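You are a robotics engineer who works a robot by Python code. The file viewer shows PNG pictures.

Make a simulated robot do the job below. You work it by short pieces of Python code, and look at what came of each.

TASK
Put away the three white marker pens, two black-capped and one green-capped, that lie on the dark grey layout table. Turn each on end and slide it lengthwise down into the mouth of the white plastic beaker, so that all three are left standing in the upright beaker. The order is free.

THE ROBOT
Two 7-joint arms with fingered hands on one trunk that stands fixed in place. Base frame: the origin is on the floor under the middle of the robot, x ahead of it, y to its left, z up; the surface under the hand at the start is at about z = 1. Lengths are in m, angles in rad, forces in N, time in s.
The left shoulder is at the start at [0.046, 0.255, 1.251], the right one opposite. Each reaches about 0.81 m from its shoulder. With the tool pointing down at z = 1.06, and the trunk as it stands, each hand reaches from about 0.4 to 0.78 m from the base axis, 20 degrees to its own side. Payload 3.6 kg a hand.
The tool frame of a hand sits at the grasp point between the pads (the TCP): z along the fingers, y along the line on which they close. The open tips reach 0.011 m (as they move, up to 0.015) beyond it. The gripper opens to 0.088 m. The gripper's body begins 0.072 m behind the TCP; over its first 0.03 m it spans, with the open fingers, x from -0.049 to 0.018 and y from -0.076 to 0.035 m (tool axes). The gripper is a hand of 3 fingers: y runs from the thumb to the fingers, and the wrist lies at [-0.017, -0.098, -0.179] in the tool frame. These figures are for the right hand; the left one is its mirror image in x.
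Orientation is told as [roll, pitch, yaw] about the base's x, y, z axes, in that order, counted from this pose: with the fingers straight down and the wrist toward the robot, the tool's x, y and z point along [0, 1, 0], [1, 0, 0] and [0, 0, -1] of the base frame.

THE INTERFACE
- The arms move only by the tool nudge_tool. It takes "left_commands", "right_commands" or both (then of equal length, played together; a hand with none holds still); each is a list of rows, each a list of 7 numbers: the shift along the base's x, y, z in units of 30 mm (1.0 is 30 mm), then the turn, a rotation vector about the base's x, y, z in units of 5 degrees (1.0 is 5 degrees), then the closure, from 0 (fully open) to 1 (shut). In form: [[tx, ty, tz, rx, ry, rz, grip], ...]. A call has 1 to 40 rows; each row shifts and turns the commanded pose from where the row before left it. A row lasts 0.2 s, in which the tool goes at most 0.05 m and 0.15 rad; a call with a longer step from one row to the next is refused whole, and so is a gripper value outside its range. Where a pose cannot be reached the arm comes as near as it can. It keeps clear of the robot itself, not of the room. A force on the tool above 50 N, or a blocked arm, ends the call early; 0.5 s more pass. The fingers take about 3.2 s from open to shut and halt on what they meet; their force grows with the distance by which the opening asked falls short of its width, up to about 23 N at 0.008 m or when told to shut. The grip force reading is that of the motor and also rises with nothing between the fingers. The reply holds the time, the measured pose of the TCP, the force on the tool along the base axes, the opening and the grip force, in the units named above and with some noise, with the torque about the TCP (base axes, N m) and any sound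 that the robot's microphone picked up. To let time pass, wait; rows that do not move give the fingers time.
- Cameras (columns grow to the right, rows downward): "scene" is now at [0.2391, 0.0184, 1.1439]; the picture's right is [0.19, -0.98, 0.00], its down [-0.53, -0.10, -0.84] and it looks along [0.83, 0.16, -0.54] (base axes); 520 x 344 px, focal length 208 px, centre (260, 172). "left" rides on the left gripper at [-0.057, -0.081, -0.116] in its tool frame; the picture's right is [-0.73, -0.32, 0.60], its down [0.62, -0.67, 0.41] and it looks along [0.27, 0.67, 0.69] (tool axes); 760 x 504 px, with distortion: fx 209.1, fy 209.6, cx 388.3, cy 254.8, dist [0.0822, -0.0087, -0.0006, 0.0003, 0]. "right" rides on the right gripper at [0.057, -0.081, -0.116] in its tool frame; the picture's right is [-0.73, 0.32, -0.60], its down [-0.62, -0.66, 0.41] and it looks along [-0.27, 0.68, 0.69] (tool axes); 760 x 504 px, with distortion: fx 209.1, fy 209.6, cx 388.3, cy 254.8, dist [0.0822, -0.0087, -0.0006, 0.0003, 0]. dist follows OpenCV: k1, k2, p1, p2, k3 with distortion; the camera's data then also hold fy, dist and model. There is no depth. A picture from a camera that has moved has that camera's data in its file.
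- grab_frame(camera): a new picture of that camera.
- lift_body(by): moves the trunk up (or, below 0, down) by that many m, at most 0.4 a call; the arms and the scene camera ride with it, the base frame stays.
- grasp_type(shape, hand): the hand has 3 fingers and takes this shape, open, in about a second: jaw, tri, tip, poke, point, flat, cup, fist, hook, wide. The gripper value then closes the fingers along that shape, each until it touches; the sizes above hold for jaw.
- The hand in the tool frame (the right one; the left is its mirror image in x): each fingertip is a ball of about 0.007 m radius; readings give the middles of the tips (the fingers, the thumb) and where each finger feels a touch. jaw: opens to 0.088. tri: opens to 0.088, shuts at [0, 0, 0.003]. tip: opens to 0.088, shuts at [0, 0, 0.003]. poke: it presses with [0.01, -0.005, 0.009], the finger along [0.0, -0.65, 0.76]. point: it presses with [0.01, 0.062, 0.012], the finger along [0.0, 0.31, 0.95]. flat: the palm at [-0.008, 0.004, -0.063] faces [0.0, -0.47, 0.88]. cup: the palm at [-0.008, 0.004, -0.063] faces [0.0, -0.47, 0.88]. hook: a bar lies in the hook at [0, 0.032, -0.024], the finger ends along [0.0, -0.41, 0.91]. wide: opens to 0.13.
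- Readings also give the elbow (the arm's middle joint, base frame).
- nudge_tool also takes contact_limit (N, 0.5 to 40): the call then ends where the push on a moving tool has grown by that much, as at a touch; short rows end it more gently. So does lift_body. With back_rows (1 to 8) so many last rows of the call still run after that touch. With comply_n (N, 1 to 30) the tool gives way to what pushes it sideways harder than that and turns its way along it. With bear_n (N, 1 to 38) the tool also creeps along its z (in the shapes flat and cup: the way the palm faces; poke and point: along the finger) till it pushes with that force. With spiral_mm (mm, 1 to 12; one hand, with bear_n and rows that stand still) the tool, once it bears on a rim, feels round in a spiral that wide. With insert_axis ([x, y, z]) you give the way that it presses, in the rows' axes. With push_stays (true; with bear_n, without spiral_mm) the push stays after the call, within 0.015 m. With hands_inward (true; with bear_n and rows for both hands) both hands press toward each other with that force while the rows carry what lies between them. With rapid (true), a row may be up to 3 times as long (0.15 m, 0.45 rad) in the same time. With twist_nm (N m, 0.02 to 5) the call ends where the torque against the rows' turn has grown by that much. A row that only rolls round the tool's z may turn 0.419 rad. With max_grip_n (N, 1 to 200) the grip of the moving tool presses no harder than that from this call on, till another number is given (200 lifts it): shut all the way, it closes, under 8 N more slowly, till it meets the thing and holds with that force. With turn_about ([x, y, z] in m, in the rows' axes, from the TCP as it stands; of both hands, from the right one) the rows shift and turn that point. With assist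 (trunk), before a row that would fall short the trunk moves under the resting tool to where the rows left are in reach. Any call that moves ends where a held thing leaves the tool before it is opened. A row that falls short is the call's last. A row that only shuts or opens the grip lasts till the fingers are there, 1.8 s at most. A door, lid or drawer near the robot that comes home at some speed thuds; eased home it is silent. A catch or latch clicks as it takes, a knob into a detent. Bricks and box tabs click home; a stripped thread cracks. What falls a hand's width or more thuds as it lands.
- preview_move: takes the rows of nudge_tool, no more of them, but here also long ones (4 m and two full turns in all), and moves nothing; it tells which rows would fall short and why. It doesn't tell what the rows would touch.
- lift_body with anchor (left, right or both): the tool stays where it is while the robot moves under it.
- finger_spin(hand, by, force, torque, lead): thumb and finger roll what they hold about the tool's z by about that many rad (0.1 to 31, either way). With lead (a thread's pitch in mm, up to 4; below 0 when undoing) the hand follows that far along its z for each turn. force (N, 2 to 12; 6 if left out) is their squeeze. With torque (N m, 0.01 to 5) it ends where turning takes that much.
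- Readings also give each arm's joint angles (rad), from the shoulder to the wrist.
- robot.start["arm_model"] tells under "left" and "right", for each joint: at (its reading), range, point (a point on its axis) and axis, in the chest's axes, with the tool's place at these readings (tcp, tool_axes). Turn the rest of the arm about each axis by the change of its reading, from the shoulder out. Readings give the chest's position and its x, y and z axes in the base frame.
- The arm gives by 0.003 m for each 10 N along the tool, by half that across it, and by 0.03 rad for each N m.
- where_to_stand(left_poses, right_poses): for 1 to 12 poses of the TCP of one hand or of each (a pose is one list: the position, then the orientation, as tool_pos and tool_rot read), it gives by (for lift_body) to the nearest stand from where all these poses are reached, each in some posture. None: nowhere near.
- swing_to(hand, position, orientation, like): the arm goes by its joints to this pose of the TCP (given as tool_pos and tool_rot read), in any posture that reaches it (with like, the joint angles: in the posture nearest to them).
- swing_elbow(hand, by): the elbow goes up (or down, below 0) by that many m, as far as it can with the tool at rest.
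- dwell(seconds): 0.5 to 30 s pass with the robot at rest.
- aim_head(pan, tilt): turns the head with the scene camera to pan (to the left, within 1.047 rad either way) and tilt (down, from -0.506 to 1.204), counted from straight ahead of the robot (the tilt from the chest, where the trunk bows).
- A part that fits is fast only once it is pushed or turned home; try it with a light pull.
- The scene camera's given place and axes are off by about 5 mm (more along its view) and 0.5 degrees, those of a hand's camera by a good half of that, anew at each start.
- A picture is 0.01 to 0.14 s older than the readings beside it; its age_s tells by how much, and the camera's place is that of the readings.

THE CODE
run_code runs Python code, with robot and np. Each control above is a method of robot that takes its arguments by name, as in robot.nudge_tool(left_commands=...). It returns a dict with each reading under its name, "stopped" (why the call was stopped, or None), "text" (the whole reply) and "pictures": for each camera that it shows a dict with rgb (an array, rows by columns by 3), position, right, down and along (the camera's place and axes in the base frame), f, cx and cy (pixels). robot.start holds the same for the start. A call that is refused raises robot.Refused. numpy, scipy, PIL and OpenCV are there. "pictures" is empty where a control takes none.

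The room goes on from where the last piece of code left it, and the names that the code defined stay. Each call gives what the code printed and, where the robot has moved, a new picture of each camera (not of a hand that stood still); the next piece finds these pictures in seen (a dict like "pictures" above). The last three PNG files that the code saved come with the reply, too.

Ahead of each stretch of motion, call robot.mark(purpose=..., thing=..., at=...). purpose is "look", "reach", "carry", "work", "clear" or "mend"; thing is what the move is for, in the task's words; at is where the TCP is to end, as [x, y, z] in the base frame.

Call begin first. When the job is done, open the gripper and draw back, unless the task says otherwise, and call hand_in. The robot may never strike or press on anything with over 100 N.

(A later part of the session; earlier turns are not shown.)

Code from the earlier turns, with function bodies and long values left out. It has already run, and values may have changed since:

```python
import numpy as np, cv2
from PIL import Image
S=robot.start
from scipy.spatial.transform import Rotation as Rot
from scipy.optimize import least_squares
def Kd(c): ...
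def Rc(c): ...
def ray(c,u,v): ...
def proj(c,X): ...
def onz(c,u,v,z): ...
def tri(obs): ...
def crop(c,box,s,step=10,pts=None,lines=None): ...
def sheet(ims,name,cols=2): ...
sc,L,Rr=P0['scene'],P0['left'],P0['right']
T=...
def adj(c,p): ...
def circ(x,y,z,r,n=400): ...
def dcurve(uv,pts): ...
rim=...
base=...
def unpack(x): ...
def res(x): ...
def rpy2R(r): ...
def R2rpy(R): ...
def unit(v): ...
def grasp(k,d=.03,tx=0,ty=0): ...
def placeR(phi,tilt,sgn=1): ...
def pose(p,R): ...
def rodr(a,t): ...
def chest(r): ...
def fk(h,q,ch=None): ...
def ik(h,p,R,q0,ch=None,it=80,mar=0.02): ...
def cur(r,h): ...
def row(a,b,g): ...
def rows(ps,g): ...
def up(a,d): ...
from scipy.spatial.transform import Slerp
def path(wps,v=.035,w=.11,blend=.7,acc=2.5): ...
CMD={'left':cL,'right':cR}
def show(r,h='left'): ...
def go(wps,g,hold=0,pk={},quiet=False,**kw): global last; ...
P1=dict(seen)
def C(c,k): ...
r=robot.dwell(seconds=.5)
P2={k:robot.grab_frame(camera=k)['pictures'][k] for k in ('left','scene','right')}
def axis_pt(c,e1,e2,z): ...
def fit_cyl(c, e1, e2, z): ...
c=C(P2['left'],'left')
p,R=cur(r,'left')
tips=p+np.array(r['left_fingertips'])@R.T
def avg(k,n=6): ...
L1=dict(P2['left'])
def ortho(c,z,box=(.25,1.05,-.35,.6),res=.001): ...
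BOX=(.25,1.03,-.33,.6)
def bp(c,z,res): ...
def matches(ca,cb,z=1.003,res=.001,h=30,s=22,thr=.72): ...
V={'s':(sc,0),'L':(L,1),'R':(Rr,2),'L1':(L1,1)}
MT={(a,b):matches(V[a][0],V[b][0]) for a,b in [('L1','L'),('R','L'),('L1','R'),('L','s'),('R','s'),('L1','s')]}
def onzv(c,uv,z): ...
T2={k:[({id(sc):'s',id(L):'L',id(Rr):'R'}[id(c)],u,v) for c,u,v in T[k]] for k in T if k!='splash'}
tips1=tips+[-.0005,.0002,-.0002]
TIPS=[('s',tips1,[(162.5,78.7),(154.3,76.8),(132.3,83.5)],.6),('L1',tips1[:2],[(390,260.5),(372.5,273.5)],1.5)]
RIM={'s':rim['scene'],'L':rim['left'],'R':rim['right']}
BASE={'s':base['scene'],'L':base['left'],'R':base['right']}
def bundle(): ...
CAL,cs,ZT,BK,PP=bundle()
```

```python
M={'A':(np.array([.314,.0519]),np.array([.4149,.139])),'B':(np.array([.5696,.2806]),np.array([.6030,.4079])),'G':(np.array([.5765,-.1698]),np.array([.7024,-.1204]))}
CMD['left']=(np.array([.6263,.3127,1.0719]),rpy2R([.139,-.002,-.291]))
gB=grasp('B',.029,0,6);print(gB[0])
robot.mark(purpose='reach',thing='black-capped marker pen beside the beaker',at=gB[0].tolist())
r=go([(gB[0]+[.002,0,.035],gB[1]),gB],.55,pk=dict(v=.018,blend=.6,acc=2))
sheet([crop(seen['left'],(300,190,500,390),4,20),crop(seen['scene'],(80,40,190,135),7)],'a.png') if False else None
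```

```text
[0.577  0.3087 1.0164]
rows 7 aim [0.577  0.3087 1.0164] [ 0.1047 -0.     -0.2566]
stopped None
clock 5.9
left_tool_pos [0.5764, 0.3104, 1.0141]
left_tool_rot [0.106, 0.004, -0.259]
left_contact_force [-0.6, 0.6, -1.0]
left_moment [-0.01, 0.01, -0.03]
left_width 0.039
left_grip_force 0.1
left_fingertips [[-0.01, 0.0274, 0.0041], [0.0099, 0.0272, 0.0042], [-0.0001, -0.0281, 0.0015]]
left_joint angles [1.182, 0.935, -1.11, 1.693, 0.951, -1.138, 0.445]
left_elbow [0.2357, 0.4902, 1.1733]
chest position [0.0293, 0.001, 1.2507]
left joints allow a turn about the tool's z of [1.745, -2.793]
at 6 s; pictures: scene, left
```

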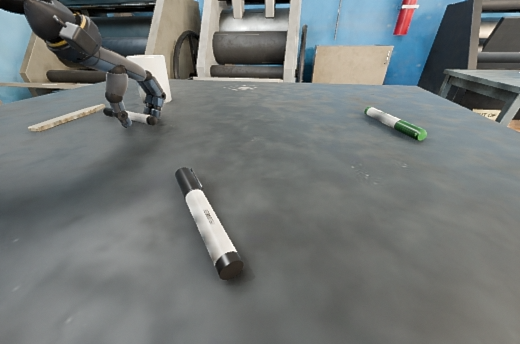

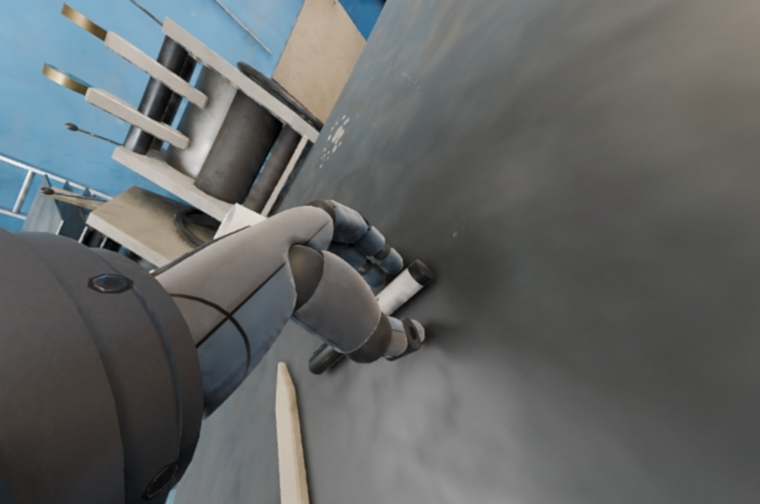

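```python
def tipsW(r):
    p,R=cur(r,'left');return p+np.array(r['left_fingertips'])@R.T
def axpts(k,n=14):
    a,b=M[k];return np.c_[np.linspace(a,b,n),np.full(n,ZT+.009)]
L2=seen['left'];print(tipsW(r))
pts=np.r_[tipsW(r),axpts('B')]
sheet([crop(C(L2,'left'),(295,220,455,390),5,20,pts),crop(C(seen['scene'],'scene'),(90,70,180,140),9,10,pts)],'a.png')
print(C(L2,'left')['position'])
```

```text
[[0.6004 0.2942 1.0089]
 [0.6053 0.3134 1.0109]
 [0.5492 0.3177 1.0127]]
[0.4783 0.2627 1.1256]
at 6 s; pictures: a.png
```

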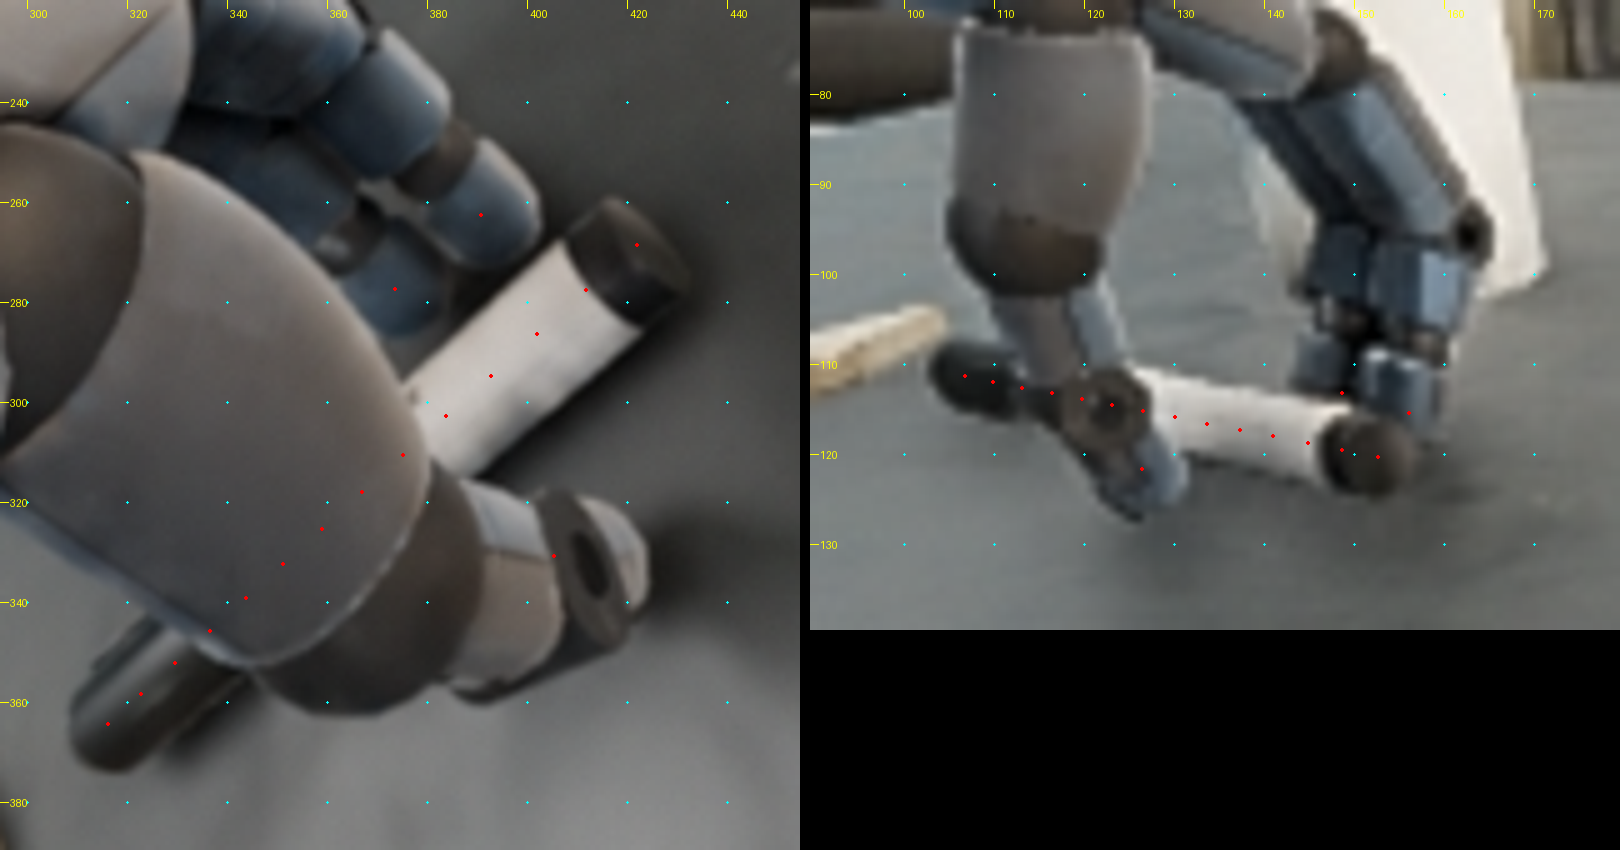

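```python
r=robot.nudge_tool(left_commands=[[0,0,0,0,0,0,1]],max_grip_n=10);show(r)
```

```text
stopped None
clock 7.8
left_tool_pos [0.5764, 0.3104, 1.0144]
left_tool_rot [0.106, 0.004, -0.261]
left_contact_force [0.1, 0.3, -0.3]
left_moment [-0.03, -0.01, -0.03]
left_width 0.011
left_grip_force 10.0
left_fingertips [[-0.0105, 0.0105, 0.0028], [0.01, 0.0107, 0.003], [0.0003, -0.0162, 0.0015]]
left_joint angles [1.182, 0.935, -1.108, 1.693, 0.951, -1.138, 0.445]
left_elbow [0.2352, 0.4887, 1.1733]
chest position [0.0292, 0.001, 1.2507]
left_mean force [0.02, 0.06, 0.26]
left_touch [[-0.009, 0.0053, 0.0043], [0.0097, 0.0062, 0.0057], [-0.0005, -0.0113, 0.0042]]
right_mean force [0.1, -0.1, -0.09]
left joints allow a turn about the tool's z of [1.745, -2.793]
at 8 s; pictures: scene, left
```

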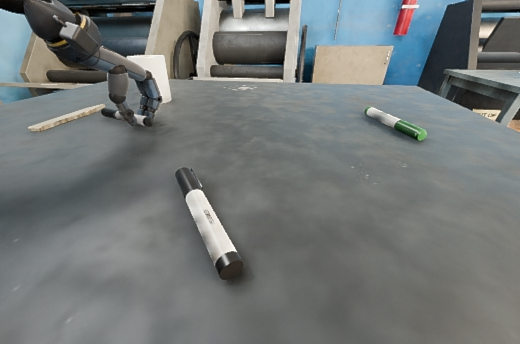

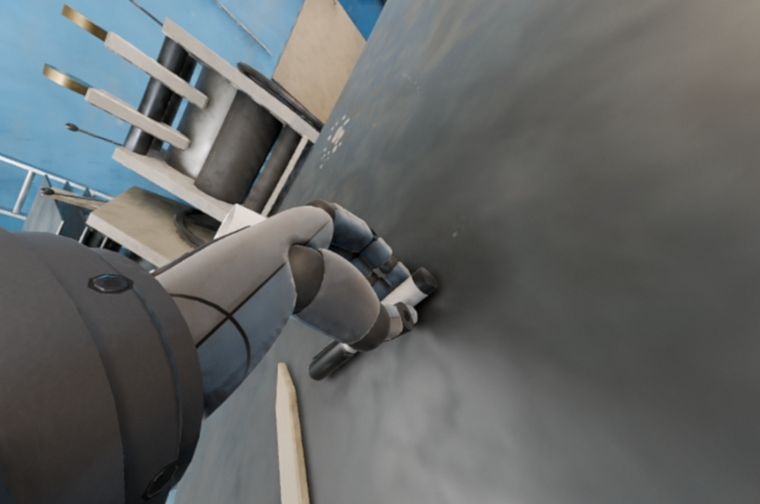

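```python
HELD=dict(p=np.array([0,-.003,.0047]),a=unit([1,0,.1]),lo=.102,hi=-.031)
def az(d): return np.array([np.cos(np.radians(d)),np.sin(np.radians(d)),0])
def place(phi,rimxy,leanv,depth,held=None):
    # marker axis passes through rimxy at rim height; lower end 'depth' below that point along the axis
    H=held or HELD; upv=unit(np.r_[leanv[:2],1]); R=placeR(phi,0)
    for tgt in (np.array([0,0,-1.]),-upv):
        a=R@H['a'];w=np.cross(a,tgt);n=np.linalg.norm(w)
        if n>1e-9:R=Rot.from_rotvec(w/n*np.arctan2(n,a@tgt)).as_matrix()@R
    end=np.r_[rimxy[:2],BK[2]]-upv*depth
    return end-R@(H['p']+H['lo']*H['a']),R
def seg(a,b,r,n=8): return np.c_[np.linspace(a,b,n),np.full(n,r)]
def handpts(w=.012):
    o=w/2+.007;Q=[]
    for x in (-.01,.01): Q+=[seg([x,o,.002],[x,o*.7+.022,-.032],.0095),seg([x,o*.7+.022,-.032],[x,.02,-.07],.0105)]
    Q+=[seg([0,-o,.002],[0,-o*.6-.025,-.035],.0105),seg([0,-o*.6-.025,-.04],[0,-.03,-.09],.018),seg([.036,.02,-.068],[.036,-.06,-.115],.014),seg([.017,-.05,-.115],[.017,-.098,-.179],.042)]
    return np.vstack(Q)
def dwall(X):
    r=np.linalg.norm(X[:,:2]-BK[:2],axis=1);P=np.c_[r,X[:,2]];a=np.array([BK[4]-.0012,ZT]);b=np.array([BK[3]-.0012,BK[2]])
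    t=np.clip((P-a)@(b-a)/((b-a)@(b-a)),0,1);return np.linalg.norm(P-a-t[:,None]*(b-a),axis=1)-.0012
INB=[]
def dothers(X):
    d=np.full(len(X),9.)
    for a,b in INB:
        t=np.clip((X-a)@(b-a)/((b-a)@(b-a)),0,1);d=np.minimum(d,np.linalg.norm(X-a-t[:,None]*(b-a),axis=1)-.009)
    return d
def clear(ps,w=.012,held=True):
    Hh=handpts(w);Mk=seg(HELD['p']+HELD['hi']*HELD['a'],HELD['p']+HELD['lo']*HELD['a'],.0095,40)
    for p,R in ps:
        X=p+Hh[:,:3]@R.T;Y=p+Mk[:,:3]@R.T
        print(p,'hand: wall %.3f table %.3f pens %.3f'%((dwall(X)-Hh[:,3]).min(),(X[:,2]-Hh[:,3]).min()-ZT,(dothers(X)-Hh[:,3]).min()),*(['| pen: wall %.3f pens %.3f'%((dwall(Y)-.0095).min(),(dothers(Y)-.0095).min()),Y[-1]] if held else []))
phi=-35;u=az(phi-55)
hov=place(phi,BK[:2]+.022*u[:2]-.004*u[:2],.17*u,-.02);ins=place(phi,BK[:2]+.024*u[:2],.17*u,.076)
c0=CMD['left'];midR=Slerp([0,1],Rot.from_matrix([c0[1],hov[1]]))
wps=[up(c0,.05),(np.array([.62,.33,1.19]),midR(.5).as_matrix()),(hov[0]+[-.03,-.008,.018],midR(.9).as_matrix()),hov]
clear(path([c0]+wps)+[ins])
print(robot.preview_move(left_commands=rows([c0]+wps+[ins],1))['text'])
```

```text
[0.577  0.3087 1.0164] hand: wall 0.086 table 0.002 pens 8.958 | pen: wall 0.091 pens 8.991 [0.6001 0.4085 1.0123]
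[0.577  0.3087 1.0229] hand: wall 0.086 table 0.009 pens 8.958 | pen: wall 0.091 pens 8.991 [0.6001 0.4086 1.0186]
[0.5773 0.3088 1.0416] hand: wall 0.086 table 0.028 pens 8.958 | pen: wall 0.090 pens 8.991 [0.6001 0.4088 1.0369]
[0.5793 0.3098 1.0673] hand: wall 0.090 table 0.053 pens 8.958 | pen: wall 0.089 pens 8.991 [0.6001 0.41   1.0597]
[0.5835 0.3119 1.0848] hand: wall 0.088 table 0.070 pens 8.958 | pen: wall 0.088 pens 8.991 [0.6004 0.4122 1.0709]
[0.5885 0.3144 1.0995] hand: wall 0.085 table 0.084 pens 8.958 | pen: wall 0.087 pens 8.991 [0.601  0.4139 1.078 ]
[0.5935 0.3169 1.1139] hand: wall 0.086 table 0.098 pens 8.958 | pen: wall 0.085 pens 8.991 [0.6019 0.4149 1.0847]
[0.5985 0.3194 1.1284] hand: wall 0.086 table 0.112 pens 8.958 | pen: wall 0.083 pens 8.991 [0.6032 0.415  1.0915]
[0.6036 0.3219 1.1429] hand: wall 0.086 table 0.126 pens 8.958 | pen: wall 0.080 pens 8.991 [0.605  0.4143 1.0983]
[0.6086 0.3244 1.1573] hand: wall 0.087 table 0.140 pens 8.958 | pen: wall 0.078 pens 8.991 [0.6072 0.4128 1.1053]
[0.6138 0.3268 1.1717] hand: wall 0.091 table 0.154 pens 8.958 | pen: wall 0.076 pens 8.991 [0.61   0.4106 1.1125]
[0.62   0.3292 1.185 ] hand: wall 0.096 table 0.168 pens 8.958 | pen: wall 0.073 pens 8.991 [0.6144 0.4075 1.1189]
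[0.6293 0.3311 1.1952] hand: wall 0.098 table 0.178 pens 8.958 | pen: wall 0.066 pens 8.991 [0.6225 0.4034 1.1227]
[0.6409 0.3327 1.2032] hand: wall 0.099 table 0.186 pens 8.958 | pen: wall 0.056 pens 8.991 [0.6333 0.3985 1.1248]
[0.6528 0.3343 1.2109] hand: wall 0.101 table 0.194 pens 8.958 | pen: wall 0.045 pens 8.991 [0.6451 0.393  1.127 ]
[0.6648 0.3359 1.2185] hand: wall 0.104 table 0.202 pens 8.958 | pen: wall 0.035 pens 8.991 [0.6575 0.387  1.1298]
[0.6768 0.3374 1.2261] hand: wall 0.109 table 0.209 pens 8.958 | pen: wall 0.028 pens 8.991 [0.6704 0.3808 1.1333]
[0.6889 0.3391 1.2333] hand: wall 0.114 table 0.209 pens 8.958 | pen: wall 0.026 pens 8.991 [0.684  0.3743 1.137 ]
[0.7021 0.3413 1.2367] hand: wall 0.116 table 0.205 pens 8.958 | pen: wall 0.025 pens 8.991 [0.6993 0.3684 1.1378]
[0.718  0.3451 1.2317] hand: wall 0.104 table 0.193 pens 8.958 | pen: wall 0.021 pens 8.991 [0.7177 0.3638 1.1308]
[0.7283 0.3478 1.226 ] hand: wall 0.093 table 0.183 pens 8.958 | pen: wall 0.018 pens 8.991 [0.7298 0.3615 1.1244]
[0.7318 0.3487 1.224 ] hand: wall 0.089 table 0.179 pens 8.958 | pen: wall 0.016 pens 8.991 [0.7339 0.3608 1.1221]
[0.7318 0.3588 1.1294] hand: wall 0.009 table 0.085 pens 8.958 | pen: wall 0.004 pens 8.991 [0.7339 0.3709 1.0275]
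every row is in reach
left fingertips at the last pose, as now bent (base frame): [[0.741, 0.366, 1.137], [0.739, 0.371, 1.117], [0.724, 0.347, 1.124]]
at 8 s; pictures: scene
```

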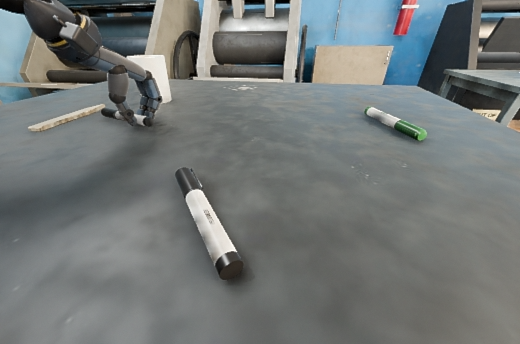

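```python
hov=place(phi,BK[:2]+.018*u[:2],.17*u,-.025)
wps=[up(c0,.05),(np.array([.62,.33,1.19]),midR(.5).as_matrix()),(hov[0]+[-.03,-.008,.012],midR(.9).as_matrix()),hov]
robot.mark(purpose='carry',thing='black-capped marker pen into the beaker',at=ins[0].tolist())
r=go(wps,1)
def penpts(r,n=14):
    p,R=cur(r,'left');return p+np.linspace(HELD['p']+HELD['hi']*HELD['a'],HELD['p']+HELD['lo']*HELD['a'],n)@R.T
def bkpts(): return np.r_[circ(*BK[:4],40),circ(BK[0],BK[1],ZT,BK[4],30)]
def look(r,held=True,lb=(200,220,460,480)):
    global LC,SC,RC
    LC,SC,RC=avg('left',3),avg('scene',3),avg('right',3)
    pts=np.r_[bkpts(),tipsW(r)]
    if held:pts=np.r_[pts,penpts(r)]
    for a,b in INB: pts=np.r_[pts,np.linspace(a,b,8)]
    crop(C(LC,'left'),lb,4,20,pts).save('a.png')
    sheet([crop(C(SC,'scene'),(95,0,195,115),7,10,pts),crop(C(RC,'right'),(0,0,130,115),6,20,pts)],'b.png')
look(r)
```

```text
rows 21 aim [0.7318 0.3479 1.2289] [-1.3739 -0.1377  0.9532]
stopped None
clock 12.4
left_tool_pos [0.7315, 0.349, 1.2263]
left_tool_rot [-1.372, -0.143, 0.953]
left_contact_force [-0.3, 0.0, -0.5]
left_moment [0.02, -0.01, -0.01]
left_width 0.0108
left_grip_force 9.4
left_fingertips [[-0.0098, 0.01, 0.0029], [0.0095, 0.01, 0.0021], [0.0003, -0.0162, 0.0015]]
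left_joint angles [0.99, 0.648, -0.483, 1.431, 0.257, -0.658, 1.897]
left_elbow [0.2671, 0.4332, 1.1158]
chest position [0.0295, 0.0009, 1.2506]
left_touch [[-0.0108, 0.0049, 0.0037], [0.0097, 0.0063, 0.0051], [-0.0017, -0.0116, 0.0035]]
left joints allow a turn about the tool's z of [1.571, -1.92]
at 12 s; pictures: scene, left, a.png, b.png
```

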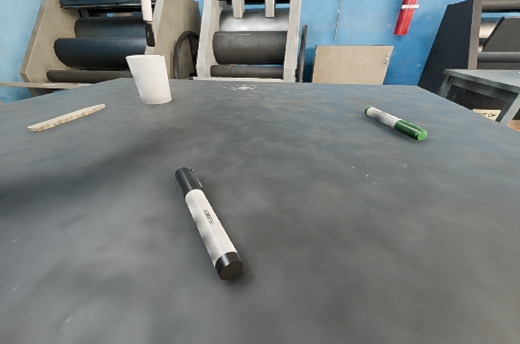

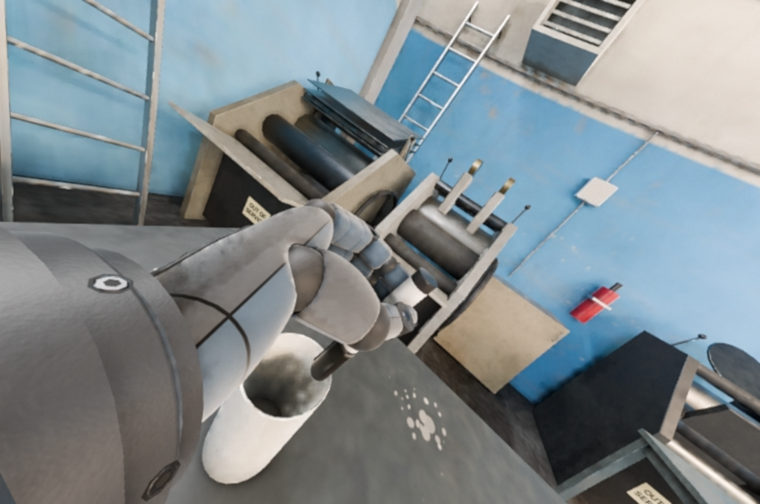

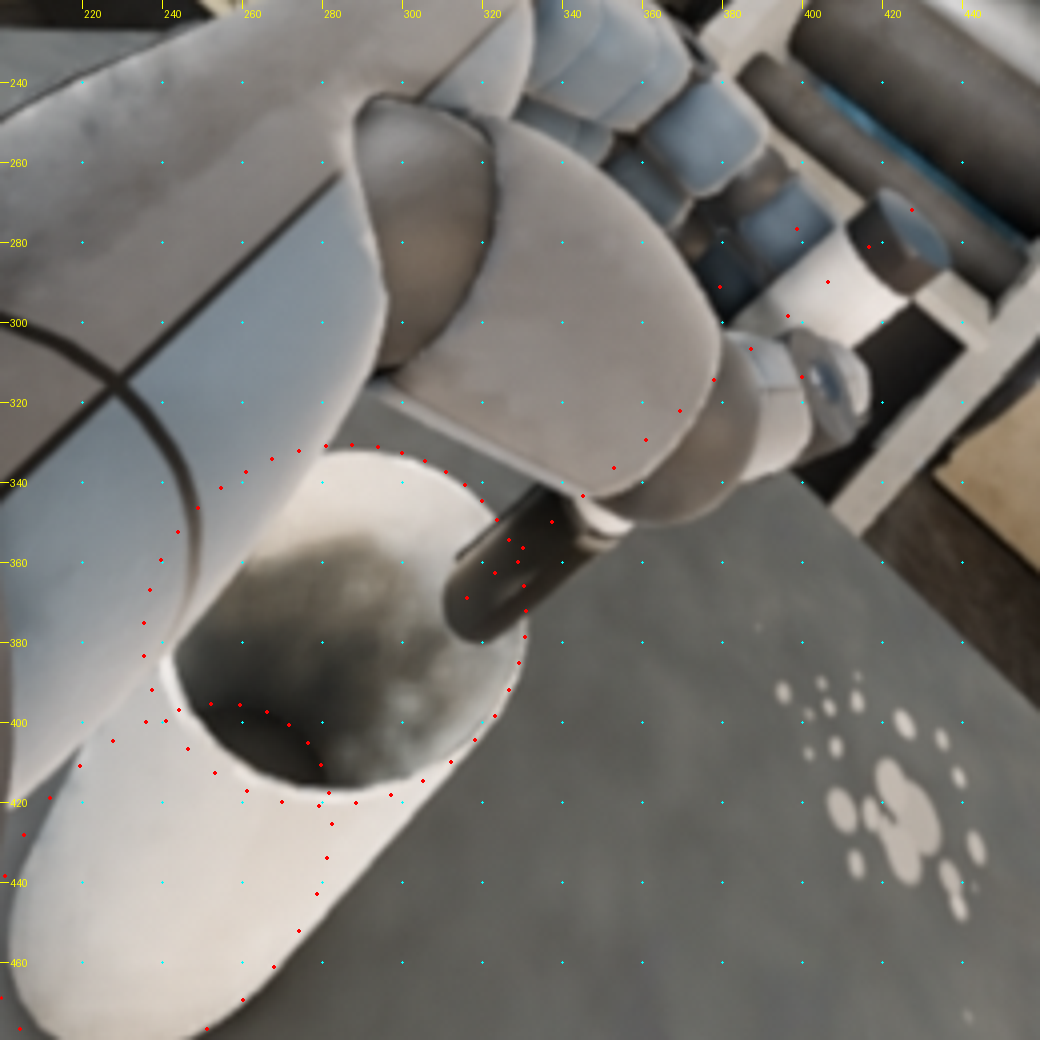

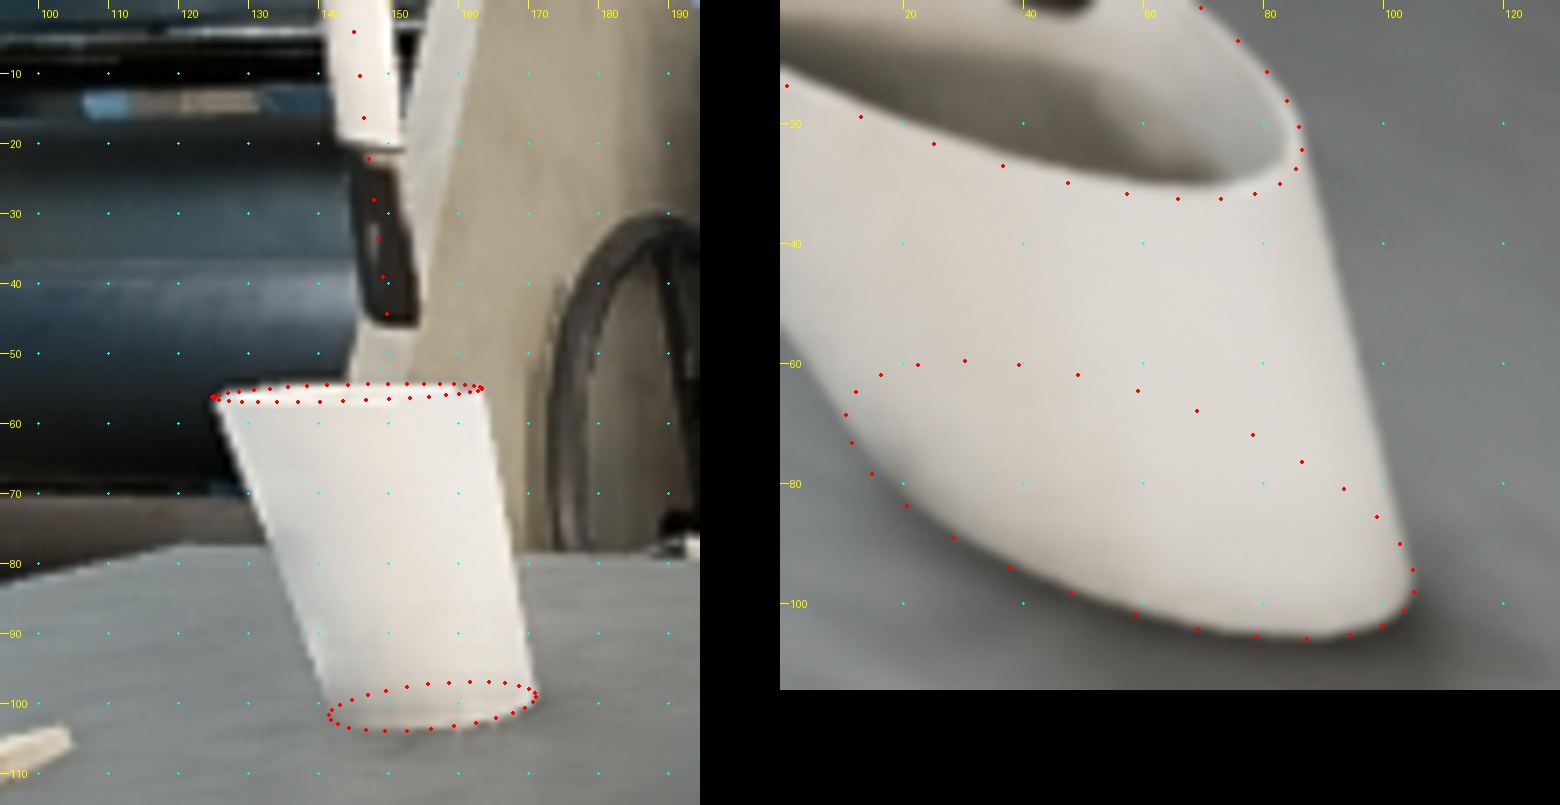

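```python
V['L3']=(LC,1)
MT[('L3','L')]=matches(LC,L);MT[('L3','R')]=matches(LC,Rr);MT[('L3','L1')]=matches(LC,L1)
RIM['L3']=[(281,332.5),(290,332),(300,333.5),(312,338.5),(322,347.5),(331,374),(330,386),(323,399),(310,411.5),(296,418),(280,420),(265,416.5),(250,406.5),(242,395),(239.5,386)]
BASE['L3']=[(201.7,455),(203.5,466),(210,476.5),(217,480),(245,479.5),(255,474.5),(263,467)]
CAL,cs,ZT,BK,PP=bundle()
p,R=cur(r,'left')
e,_=tri([(C(LC,'left'),318.5,371.5),(C(SC,'scene'),150.5,45.7)]);print(e,_,R.T@(e-p),penpts(r)[-1])
o,d=ray(C(LC,'left'),427.5,276.5);o=R.T@(o-p);d=R.T@d;print(o+d*(.001-o[2])/d[2])
```

```text
33.01365235056362 720 
 [[-0.0002  0.005   0.0029  0.0045 -0.0031 -0.0077]
 [-0.0008  0.0001 -0.0024  0.0045 -0.0016 -0.0016]
 [ 0.0005  0.0027  0.0073  0.0049 -0.0003 -0.0018]] 
zt 1.0014141222523996 0.0009125167844759908 bk [0.7352 0.3821 1.1015 0.04   0.0347] [0.0015 0.001  0.0011 0.0003 0.0006] 
 [[-0.      0.0001  0.      0.0002 -0.0001 -0.0002]
 [ 0.0001  0.0003  0.0002  0.0005  0.0002 -0.0009]
 [ 0.0001  0.0002  0.0002  0.0004 -0.     -0.0002]
 [-0.0002 -0.0001 -0.      0.0002 -0.0012  0.0007]
 [-0.     -0.0002 -0.0002 -0.0003  0.0007 -0.0001]] {'g_tail': array([ 0.7017, -0.1208]), 'g_cap': array([ 0.5757, -0.1699]), 'g_mid': array([ 0.6214, -0.1518]), 'A_cap': array([0.4147, 0.1391]), 'A_mid': array([0.3787, 0.1082]), 'B_tail': array([0.6207, 0.2875]), 'B_cap': array([0.6601, 0.4164]), 'B_mid': array([0.6465, 0.3732]), 'B2_tail': array([0.569 , 0.2807]), 'B2_cap': array([0.6034, 0.4056]), 'B2_mid': array([0.5916, 0.3646])} [ 0.2105  0.5136  1.6963  0.181  -1.0888 -1.3439  0.1913  0.0023  0.8854  1.1789]
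[0.7351 0.3601 1.1222] [0.0008, 0.0008] [ 0.1032 -0.0038  0.0172] [0.7338 0.3617 1.1245]
[-0.0294 -0.0059  0.001 ]
at 12 s; pictures: none, as the robot has not moved
```

```python
def setheld(top,end):
    global HELD
    top,end=np.array(top),np.array(end);a=unit(end-top);p=top-a*top[0]/a[0];HELD=dict(p=p,a=a,lo=(end-p)@a,hi=(top-p)@a);print(HELD)
setheld([-.0294,-.0055,.001],[.1032,-.0038,.0165])
ins=place(phi,BK[:2]+.0235*u[:2],.17*u,.081)
def sync(r): CMD['left']=cur(r,'left')
sync(r)
clear([CMD['left'],ins]);clear([ins],.035,False)
robot.mark(purpose='carry',thing='black-capped marker pen into the beaker',at=ins[0].tolist())
r=go([ins],1,pk=dict(v=.014,acc=2))
look(r)
```

```text
{'p': array([ 0.    , -0.0051,  0.0044]), 'a': array([0.9932, 0.0127, 0.1161]), 'lo': np.float64(0.10391109135966754), 'hi': np.float64(-0.029602578352463427)}
[0.7315 0.349  1.2263] hand: wall 0.093 table 0.182 pens 8.958 | pen: wall 0.016 pens 8.991 [0.7345 0.3605 1.1224]
[0.7346 0.3613 1.1257] hand: wall 0.010 table 0.084 pens 8.958 | pen: wall 0.004 pens 8.991 [0.7352 0.3721 1.0217]
[0.7346 0.3613 1.1257] hand: wall 0.010 table 0.084 pens 8.958
rows 10 aim [0.7346 0.3613 1.1257] [-1.3575 -0.1251  0.9552]
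stopped None
clock 14.8
left_tool_pos [0.7349, 0.3609, 1.1257]
left_tool_rot [-1.356, -0.122, 0.956]
left_contact_force [0.6, 0.0, 0.5]
left_moment [0.0, 0.01, -0.03]
left_width 0.0103
left_grip_force 9.8
left_fingertips [[-0.0097, 0.0101, 0.004], [0.0099, 0.0113, 0.0037], [0.0003, -0.0162, 0.0015]]
left_joint angles [0.827, 0.597, -0.442, 1.312, 0.14, -0.459, 1.939]
left_elbow [0.2465, 0.4214, 1.0762]
chest position [0.0294, 0.0009, 1.2509]
left_touch [[-0.0101, 0.0063, 0.0039], [0.0087, 0.0064, 0.006], [-0.0006, -0.0092, 0.0046]]
left joints allow a turn about the tool's z of [1.222, -1.92]
at 15 s; pictures: scene, left, a.png, b.png
```

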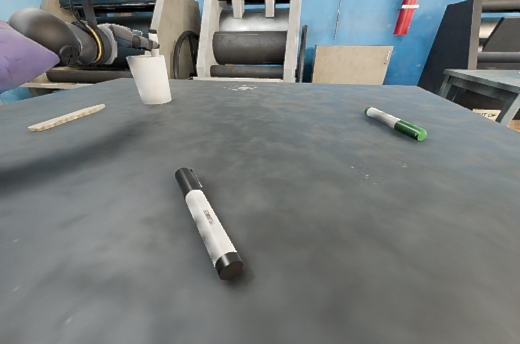

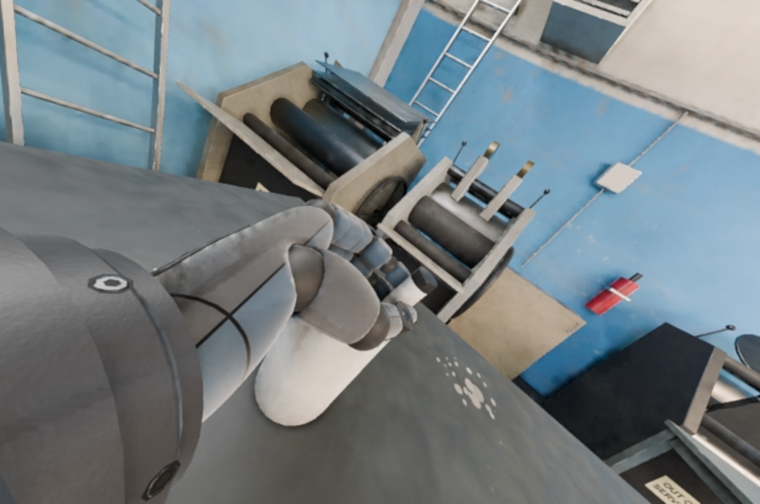

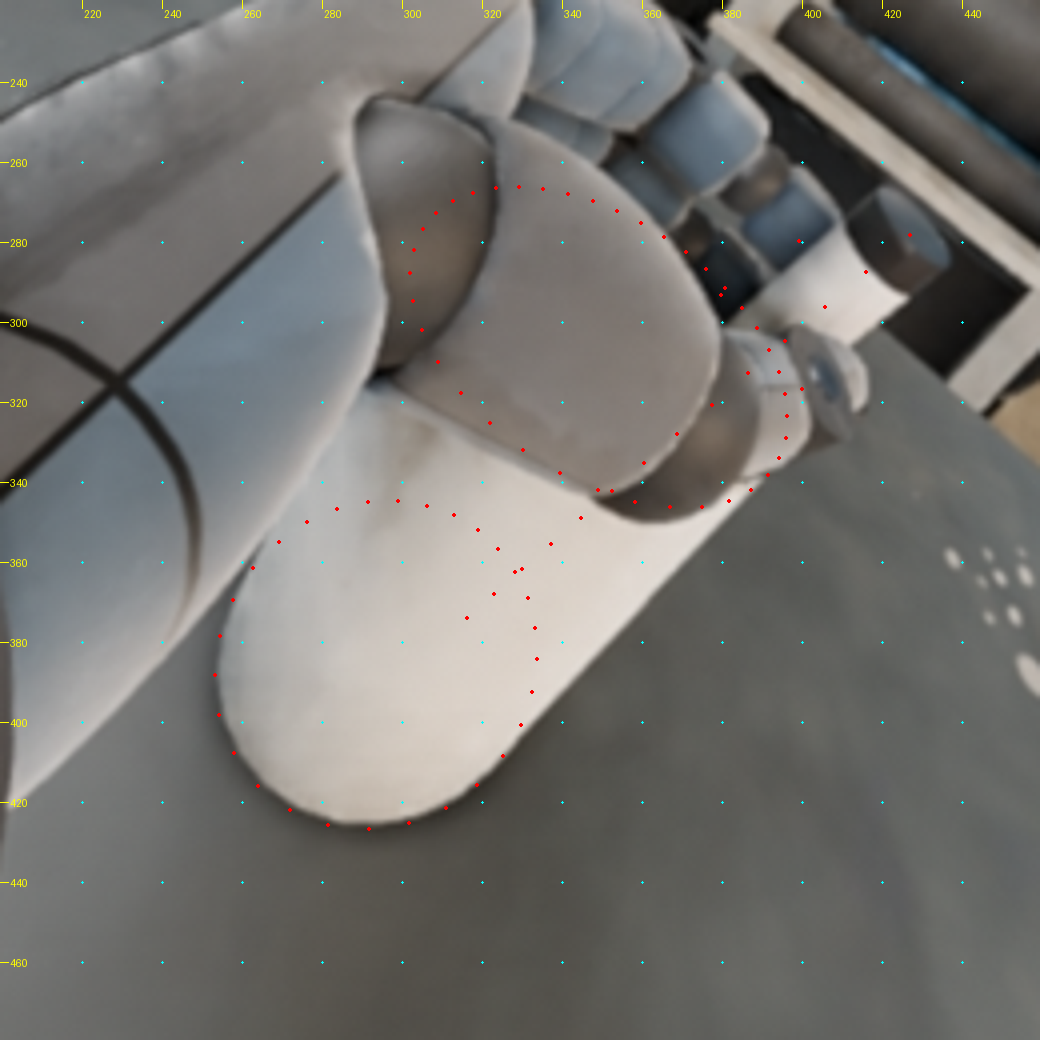

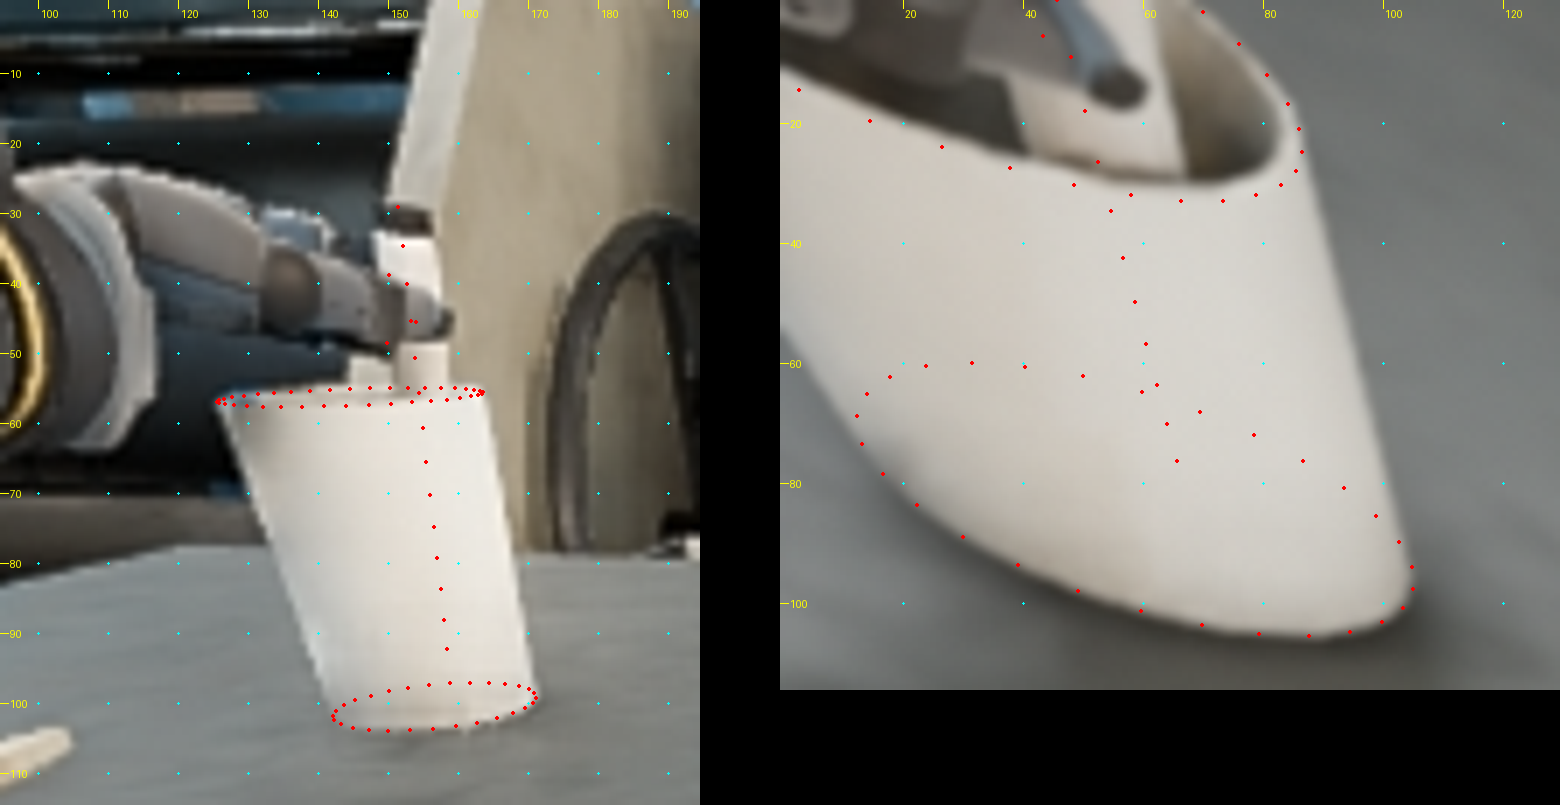

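```python
c0=CMD['left'];out=(c0[0]+[-.03,0,.085],c0[1])
robot.mark(purpose='clear',thing='black-capped marker pen in the beaker',at=out[0].tolist())
r=robot.nudge_tool(left_commands=[[0,0,0,0,0,0,.55]]);print(r['stopped'],r['left_width'],r.get('left_touch'),[k for k in r if k not in S])
r=go([(c0[0]+[-.003,0,.04],c0[1]),out],.55,pk=dict(v=.022,acc=2))
look(r,False,(220,220,480,480))
```

```text
None 0.0388 None ['left_mean force', 'right_mean force', "left joints allow a turn about the tool's z of"]
rows 7 aim [0.7046 0.3613 1.2107] [-1.3575 -0.1251  0.9552]
stopped None
clock 18.2
left_tool_pos [0.7048, 0.3632, 1.2093]
left_tool_rot [-1.356, -0.122, 0.958]
left_contact_force [-0.6, 0.0, -0.1]
left_moment [0.02, 0.0, -0.01]
left_width 0.0388
left_grip_force 0.1
left_fingertips [[-0.01, 0.0268, 0.0042], [0.0101, 0.0264, 0.0035], [0.0008, -0.0295, 0.0024]]
left_joint angles [0.894, 0.73, -0.45, 1.546, 0.281, -0.688, 1.934]
left_elbow [0.2428, 0.4531, 1.1092]
chest position [0.0295, 0.0022, 1.2507]
left joints allow a turn about the tool's z of [1.92, -2.269]
at 18 s; pictures: scene, left, a.png, b.png
```

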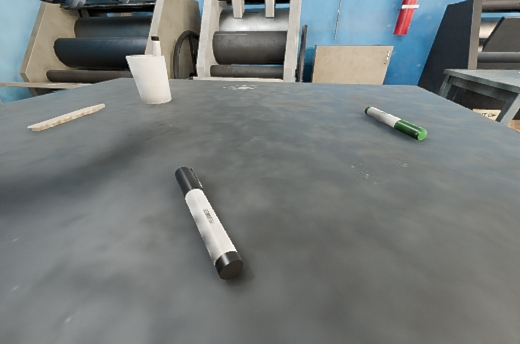

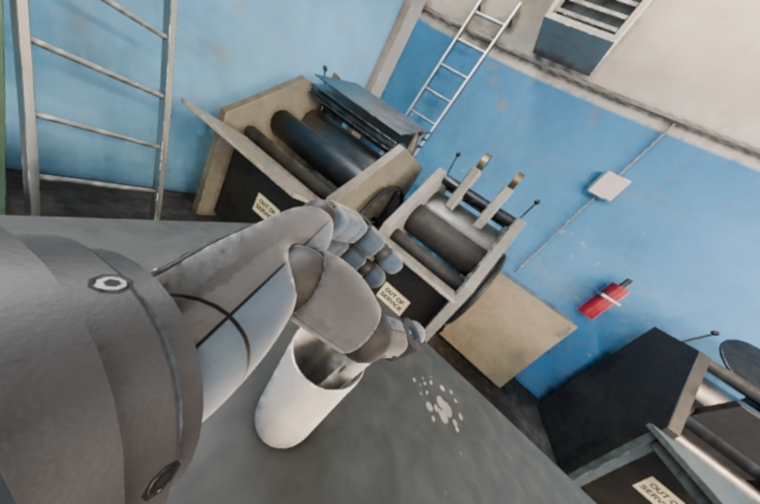

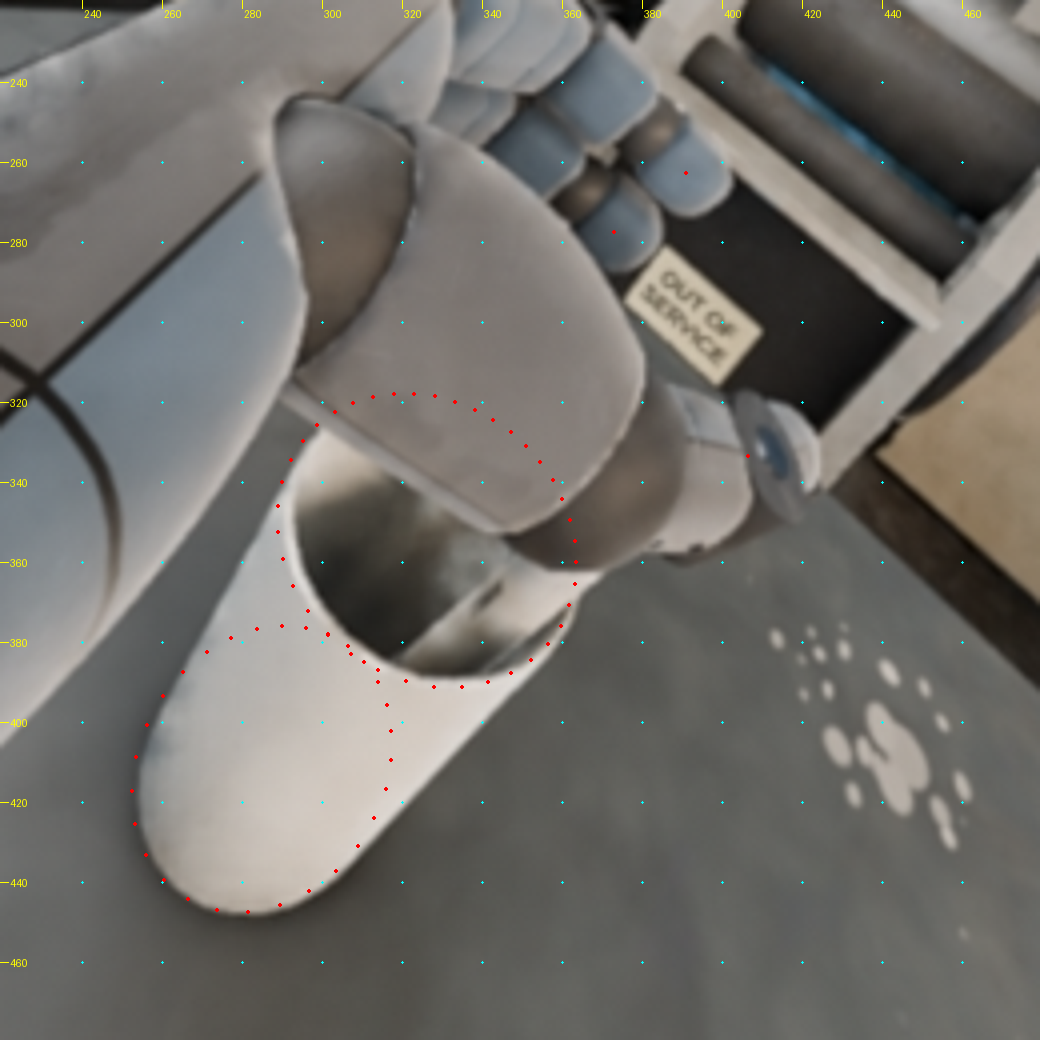

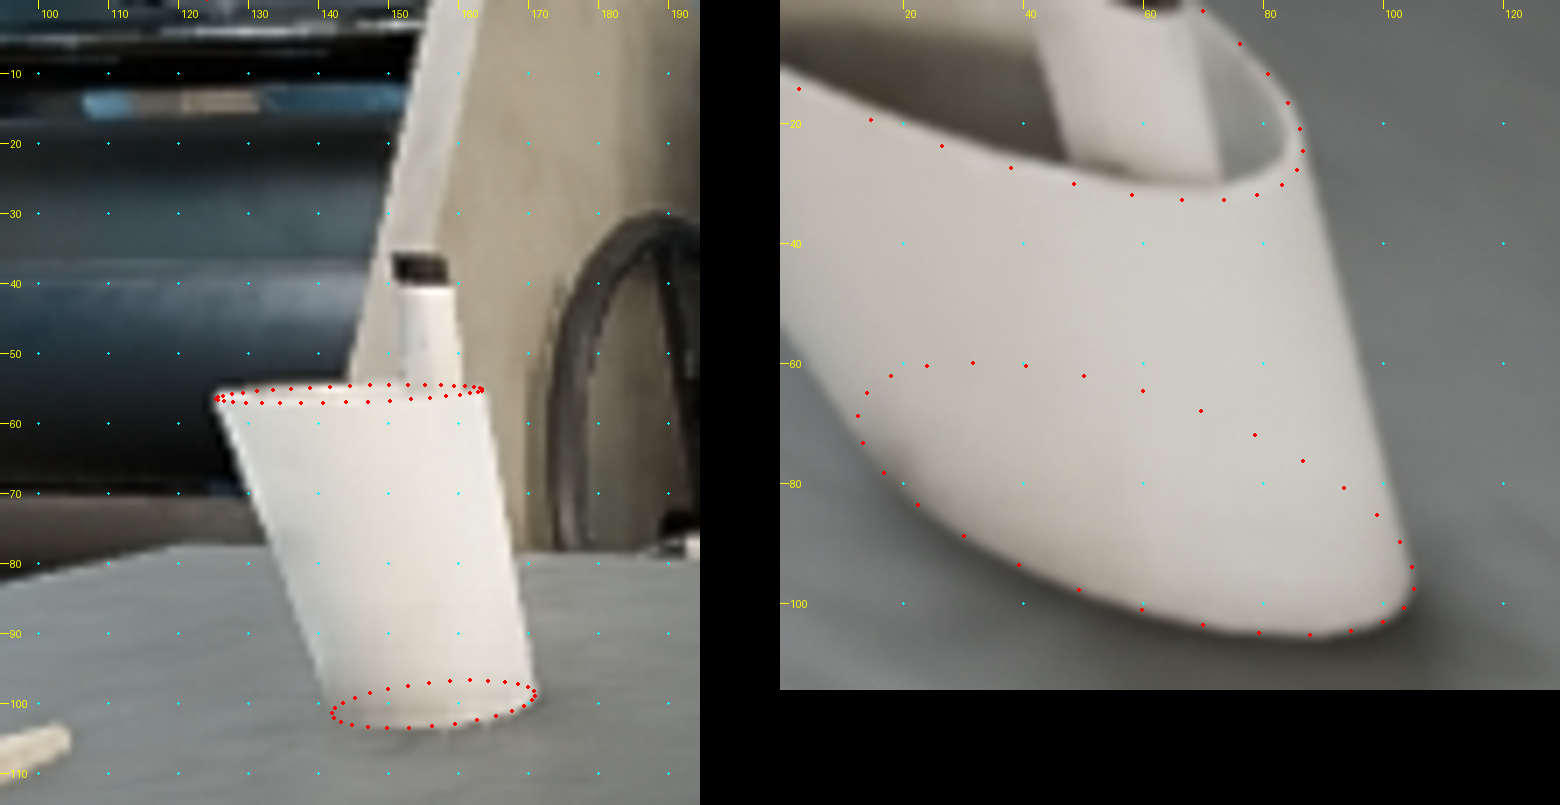

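```python
def line2(obs):
    ns=[];ds=[]
    for c,a,b in obs:
        n=unit(np.cross(ray(c,*a)[1],ray(c,*b)[1]));ns.append(n);ds.append(n@c['position'])
    ns=np.array(ns);ds=np.array(ds)
    return [np.r_[np.linalg.lstsq(ns[:,:2],ds-ns[:,2]*z,rcond=None)[0],z] for z in (ZT+.005,BK[2],1.137)]
print(line2([(C(SC,'scene'),(154.7,40),(156.5,55)),(C(RC,'right'),(54.7,3),(60,28))]))
INB=[(np.array([.735,.376,1.006]),np.array([.735,.348,1.137]))]
s_=C(SC,'scene');print(onz(s_,231,269.3,ZT+.009),onz(s_,183,174,ZT+.009))
crop(s_,(150,155,270,290),6,10,axpts('A')).save('a.png')
for ty in (6,3,0):
    gA=grasp('A',.029,0,ty);c0=CMD['left']
    wps=[(gA[0]+[.035,.025,.10],gA[1]),up(gA,.04),gA]
    ps=path([c0]+wps);print(ty,len(ps),robot.preview_move(left_commands=rows(ps,.55))['text'], gA[0]+gA[1]@[-.057,-.081,-.116])
```

```text
[array([0.7317, 0.3643, 1.0064]), array([0.7389, 0.3546, 1.1015]), array([0.7417, 0.351 , 1.137 ])]
[0.3137 0.0519 1.0104] [0.4126 0.1376 1.0104]
6 26 every row is in reach
left fingertips at the last pose, as now bent (base frame): [[0.345, 0.046, 1.011], [0.36, 0.059, 1.013], [0.316, 0.094, 1.014]] [0.2309 0.0872 1.1258]
3 26 every row is in reach
left fingertips at the last pose, as now bent (base frame): [[0.346, 0.044, 1.011], [0.361, 0.057, 1.012], [0.317, 0.093, 1.014]] [0.2353 0.091  1.1293]
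0 26 every row is in reach
left fingertips at the last pose, as now bent (base frame): [[0.346, 0.044, 1.012], [0.361, 0.057, 1.012], [0.317, 0.093, 1.014]] [0.2399 0.0949 1.1324]
at 18 s; pictures: scene, a.png
```

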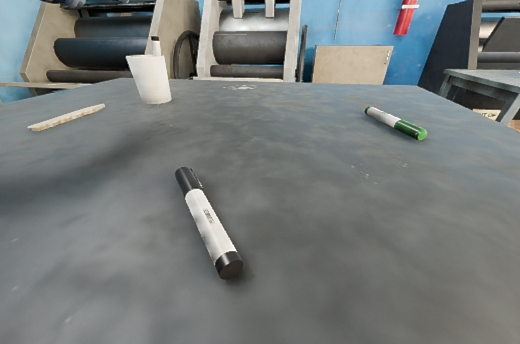

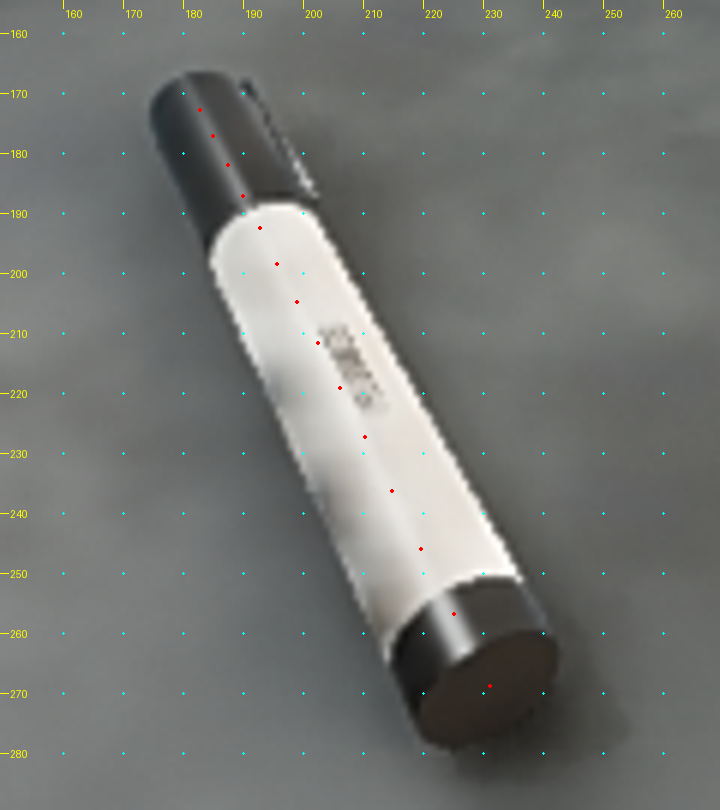

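```python
INB=[(np.array([.732,.367,1.006]),np.array([.741,.351,1.137]))]
gA=grasp('A',.029,0,4);gA=(np.r_[gA[0][:2],1.0145]+gA[1][:,1]*.002,gA[1])
robot.mark(purpose='reach',thing='near black-capped marker pen',at=gA[0].tolist())
r=go([(gA[0]+[.05,.038,.085],gA[1]),(gA[0]+[.012,.010,.04],gA[1])],.55)
def lookpick(r,k,lb=(300,200,600,460),sb=(60,40,330,300),ss=3):
    global LC,SC,RC
    LC,SC,RC=avg('left',2),avg('scene',2),avg('right',2);pts=np.r_[tipsW(r),axpts(k)];print(tipsW(r))
    sheet([crop(C(LC,'left'),lb,900//(lb[2]-lb[0]),20,pts),crop(C(SC,'scene'),sb,ss,20,pts)],'a.png')
lookpick(r,'A')
```

```text
rows 24 aim [0.3493 0.0793 1.0545] [ 0.0698  0.     -0.8587]
stopped None
clock 24.0
left_tool_pos [0.3496, 0.0813, 1.055]
left_tool_rot [0.071, 0.004, -0.855]
left_contact_force [0.4, 0.4, 0.9]
left_moment [-0.01, -0.01, 0.0]
left_width 0.0388
left_grip_force 0.0
left_fingertips [[-0.01, 0.0268, 0.0042], [0.0101, 0.0264, 0.0035], [0.0008, -0.0295, 0.0024]]
left_joint angles [1.319, 0.721, -1.307, 2.452, 0.941, -1.388, 0.799]
left_elbow [0.2879, 0.4425, 1.1795]
chest position [0.0297, -0.0008, 1.2521]
left joints allow a turn about the tool's z of [4.014, -0.349]
[[0.3599 0.0547 1.05  ]
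 [0.3747 0.0682 1.0521]
 [0.331  0.1042 1.0528]]
at 24 s; pictures: scene, left, a.png
```

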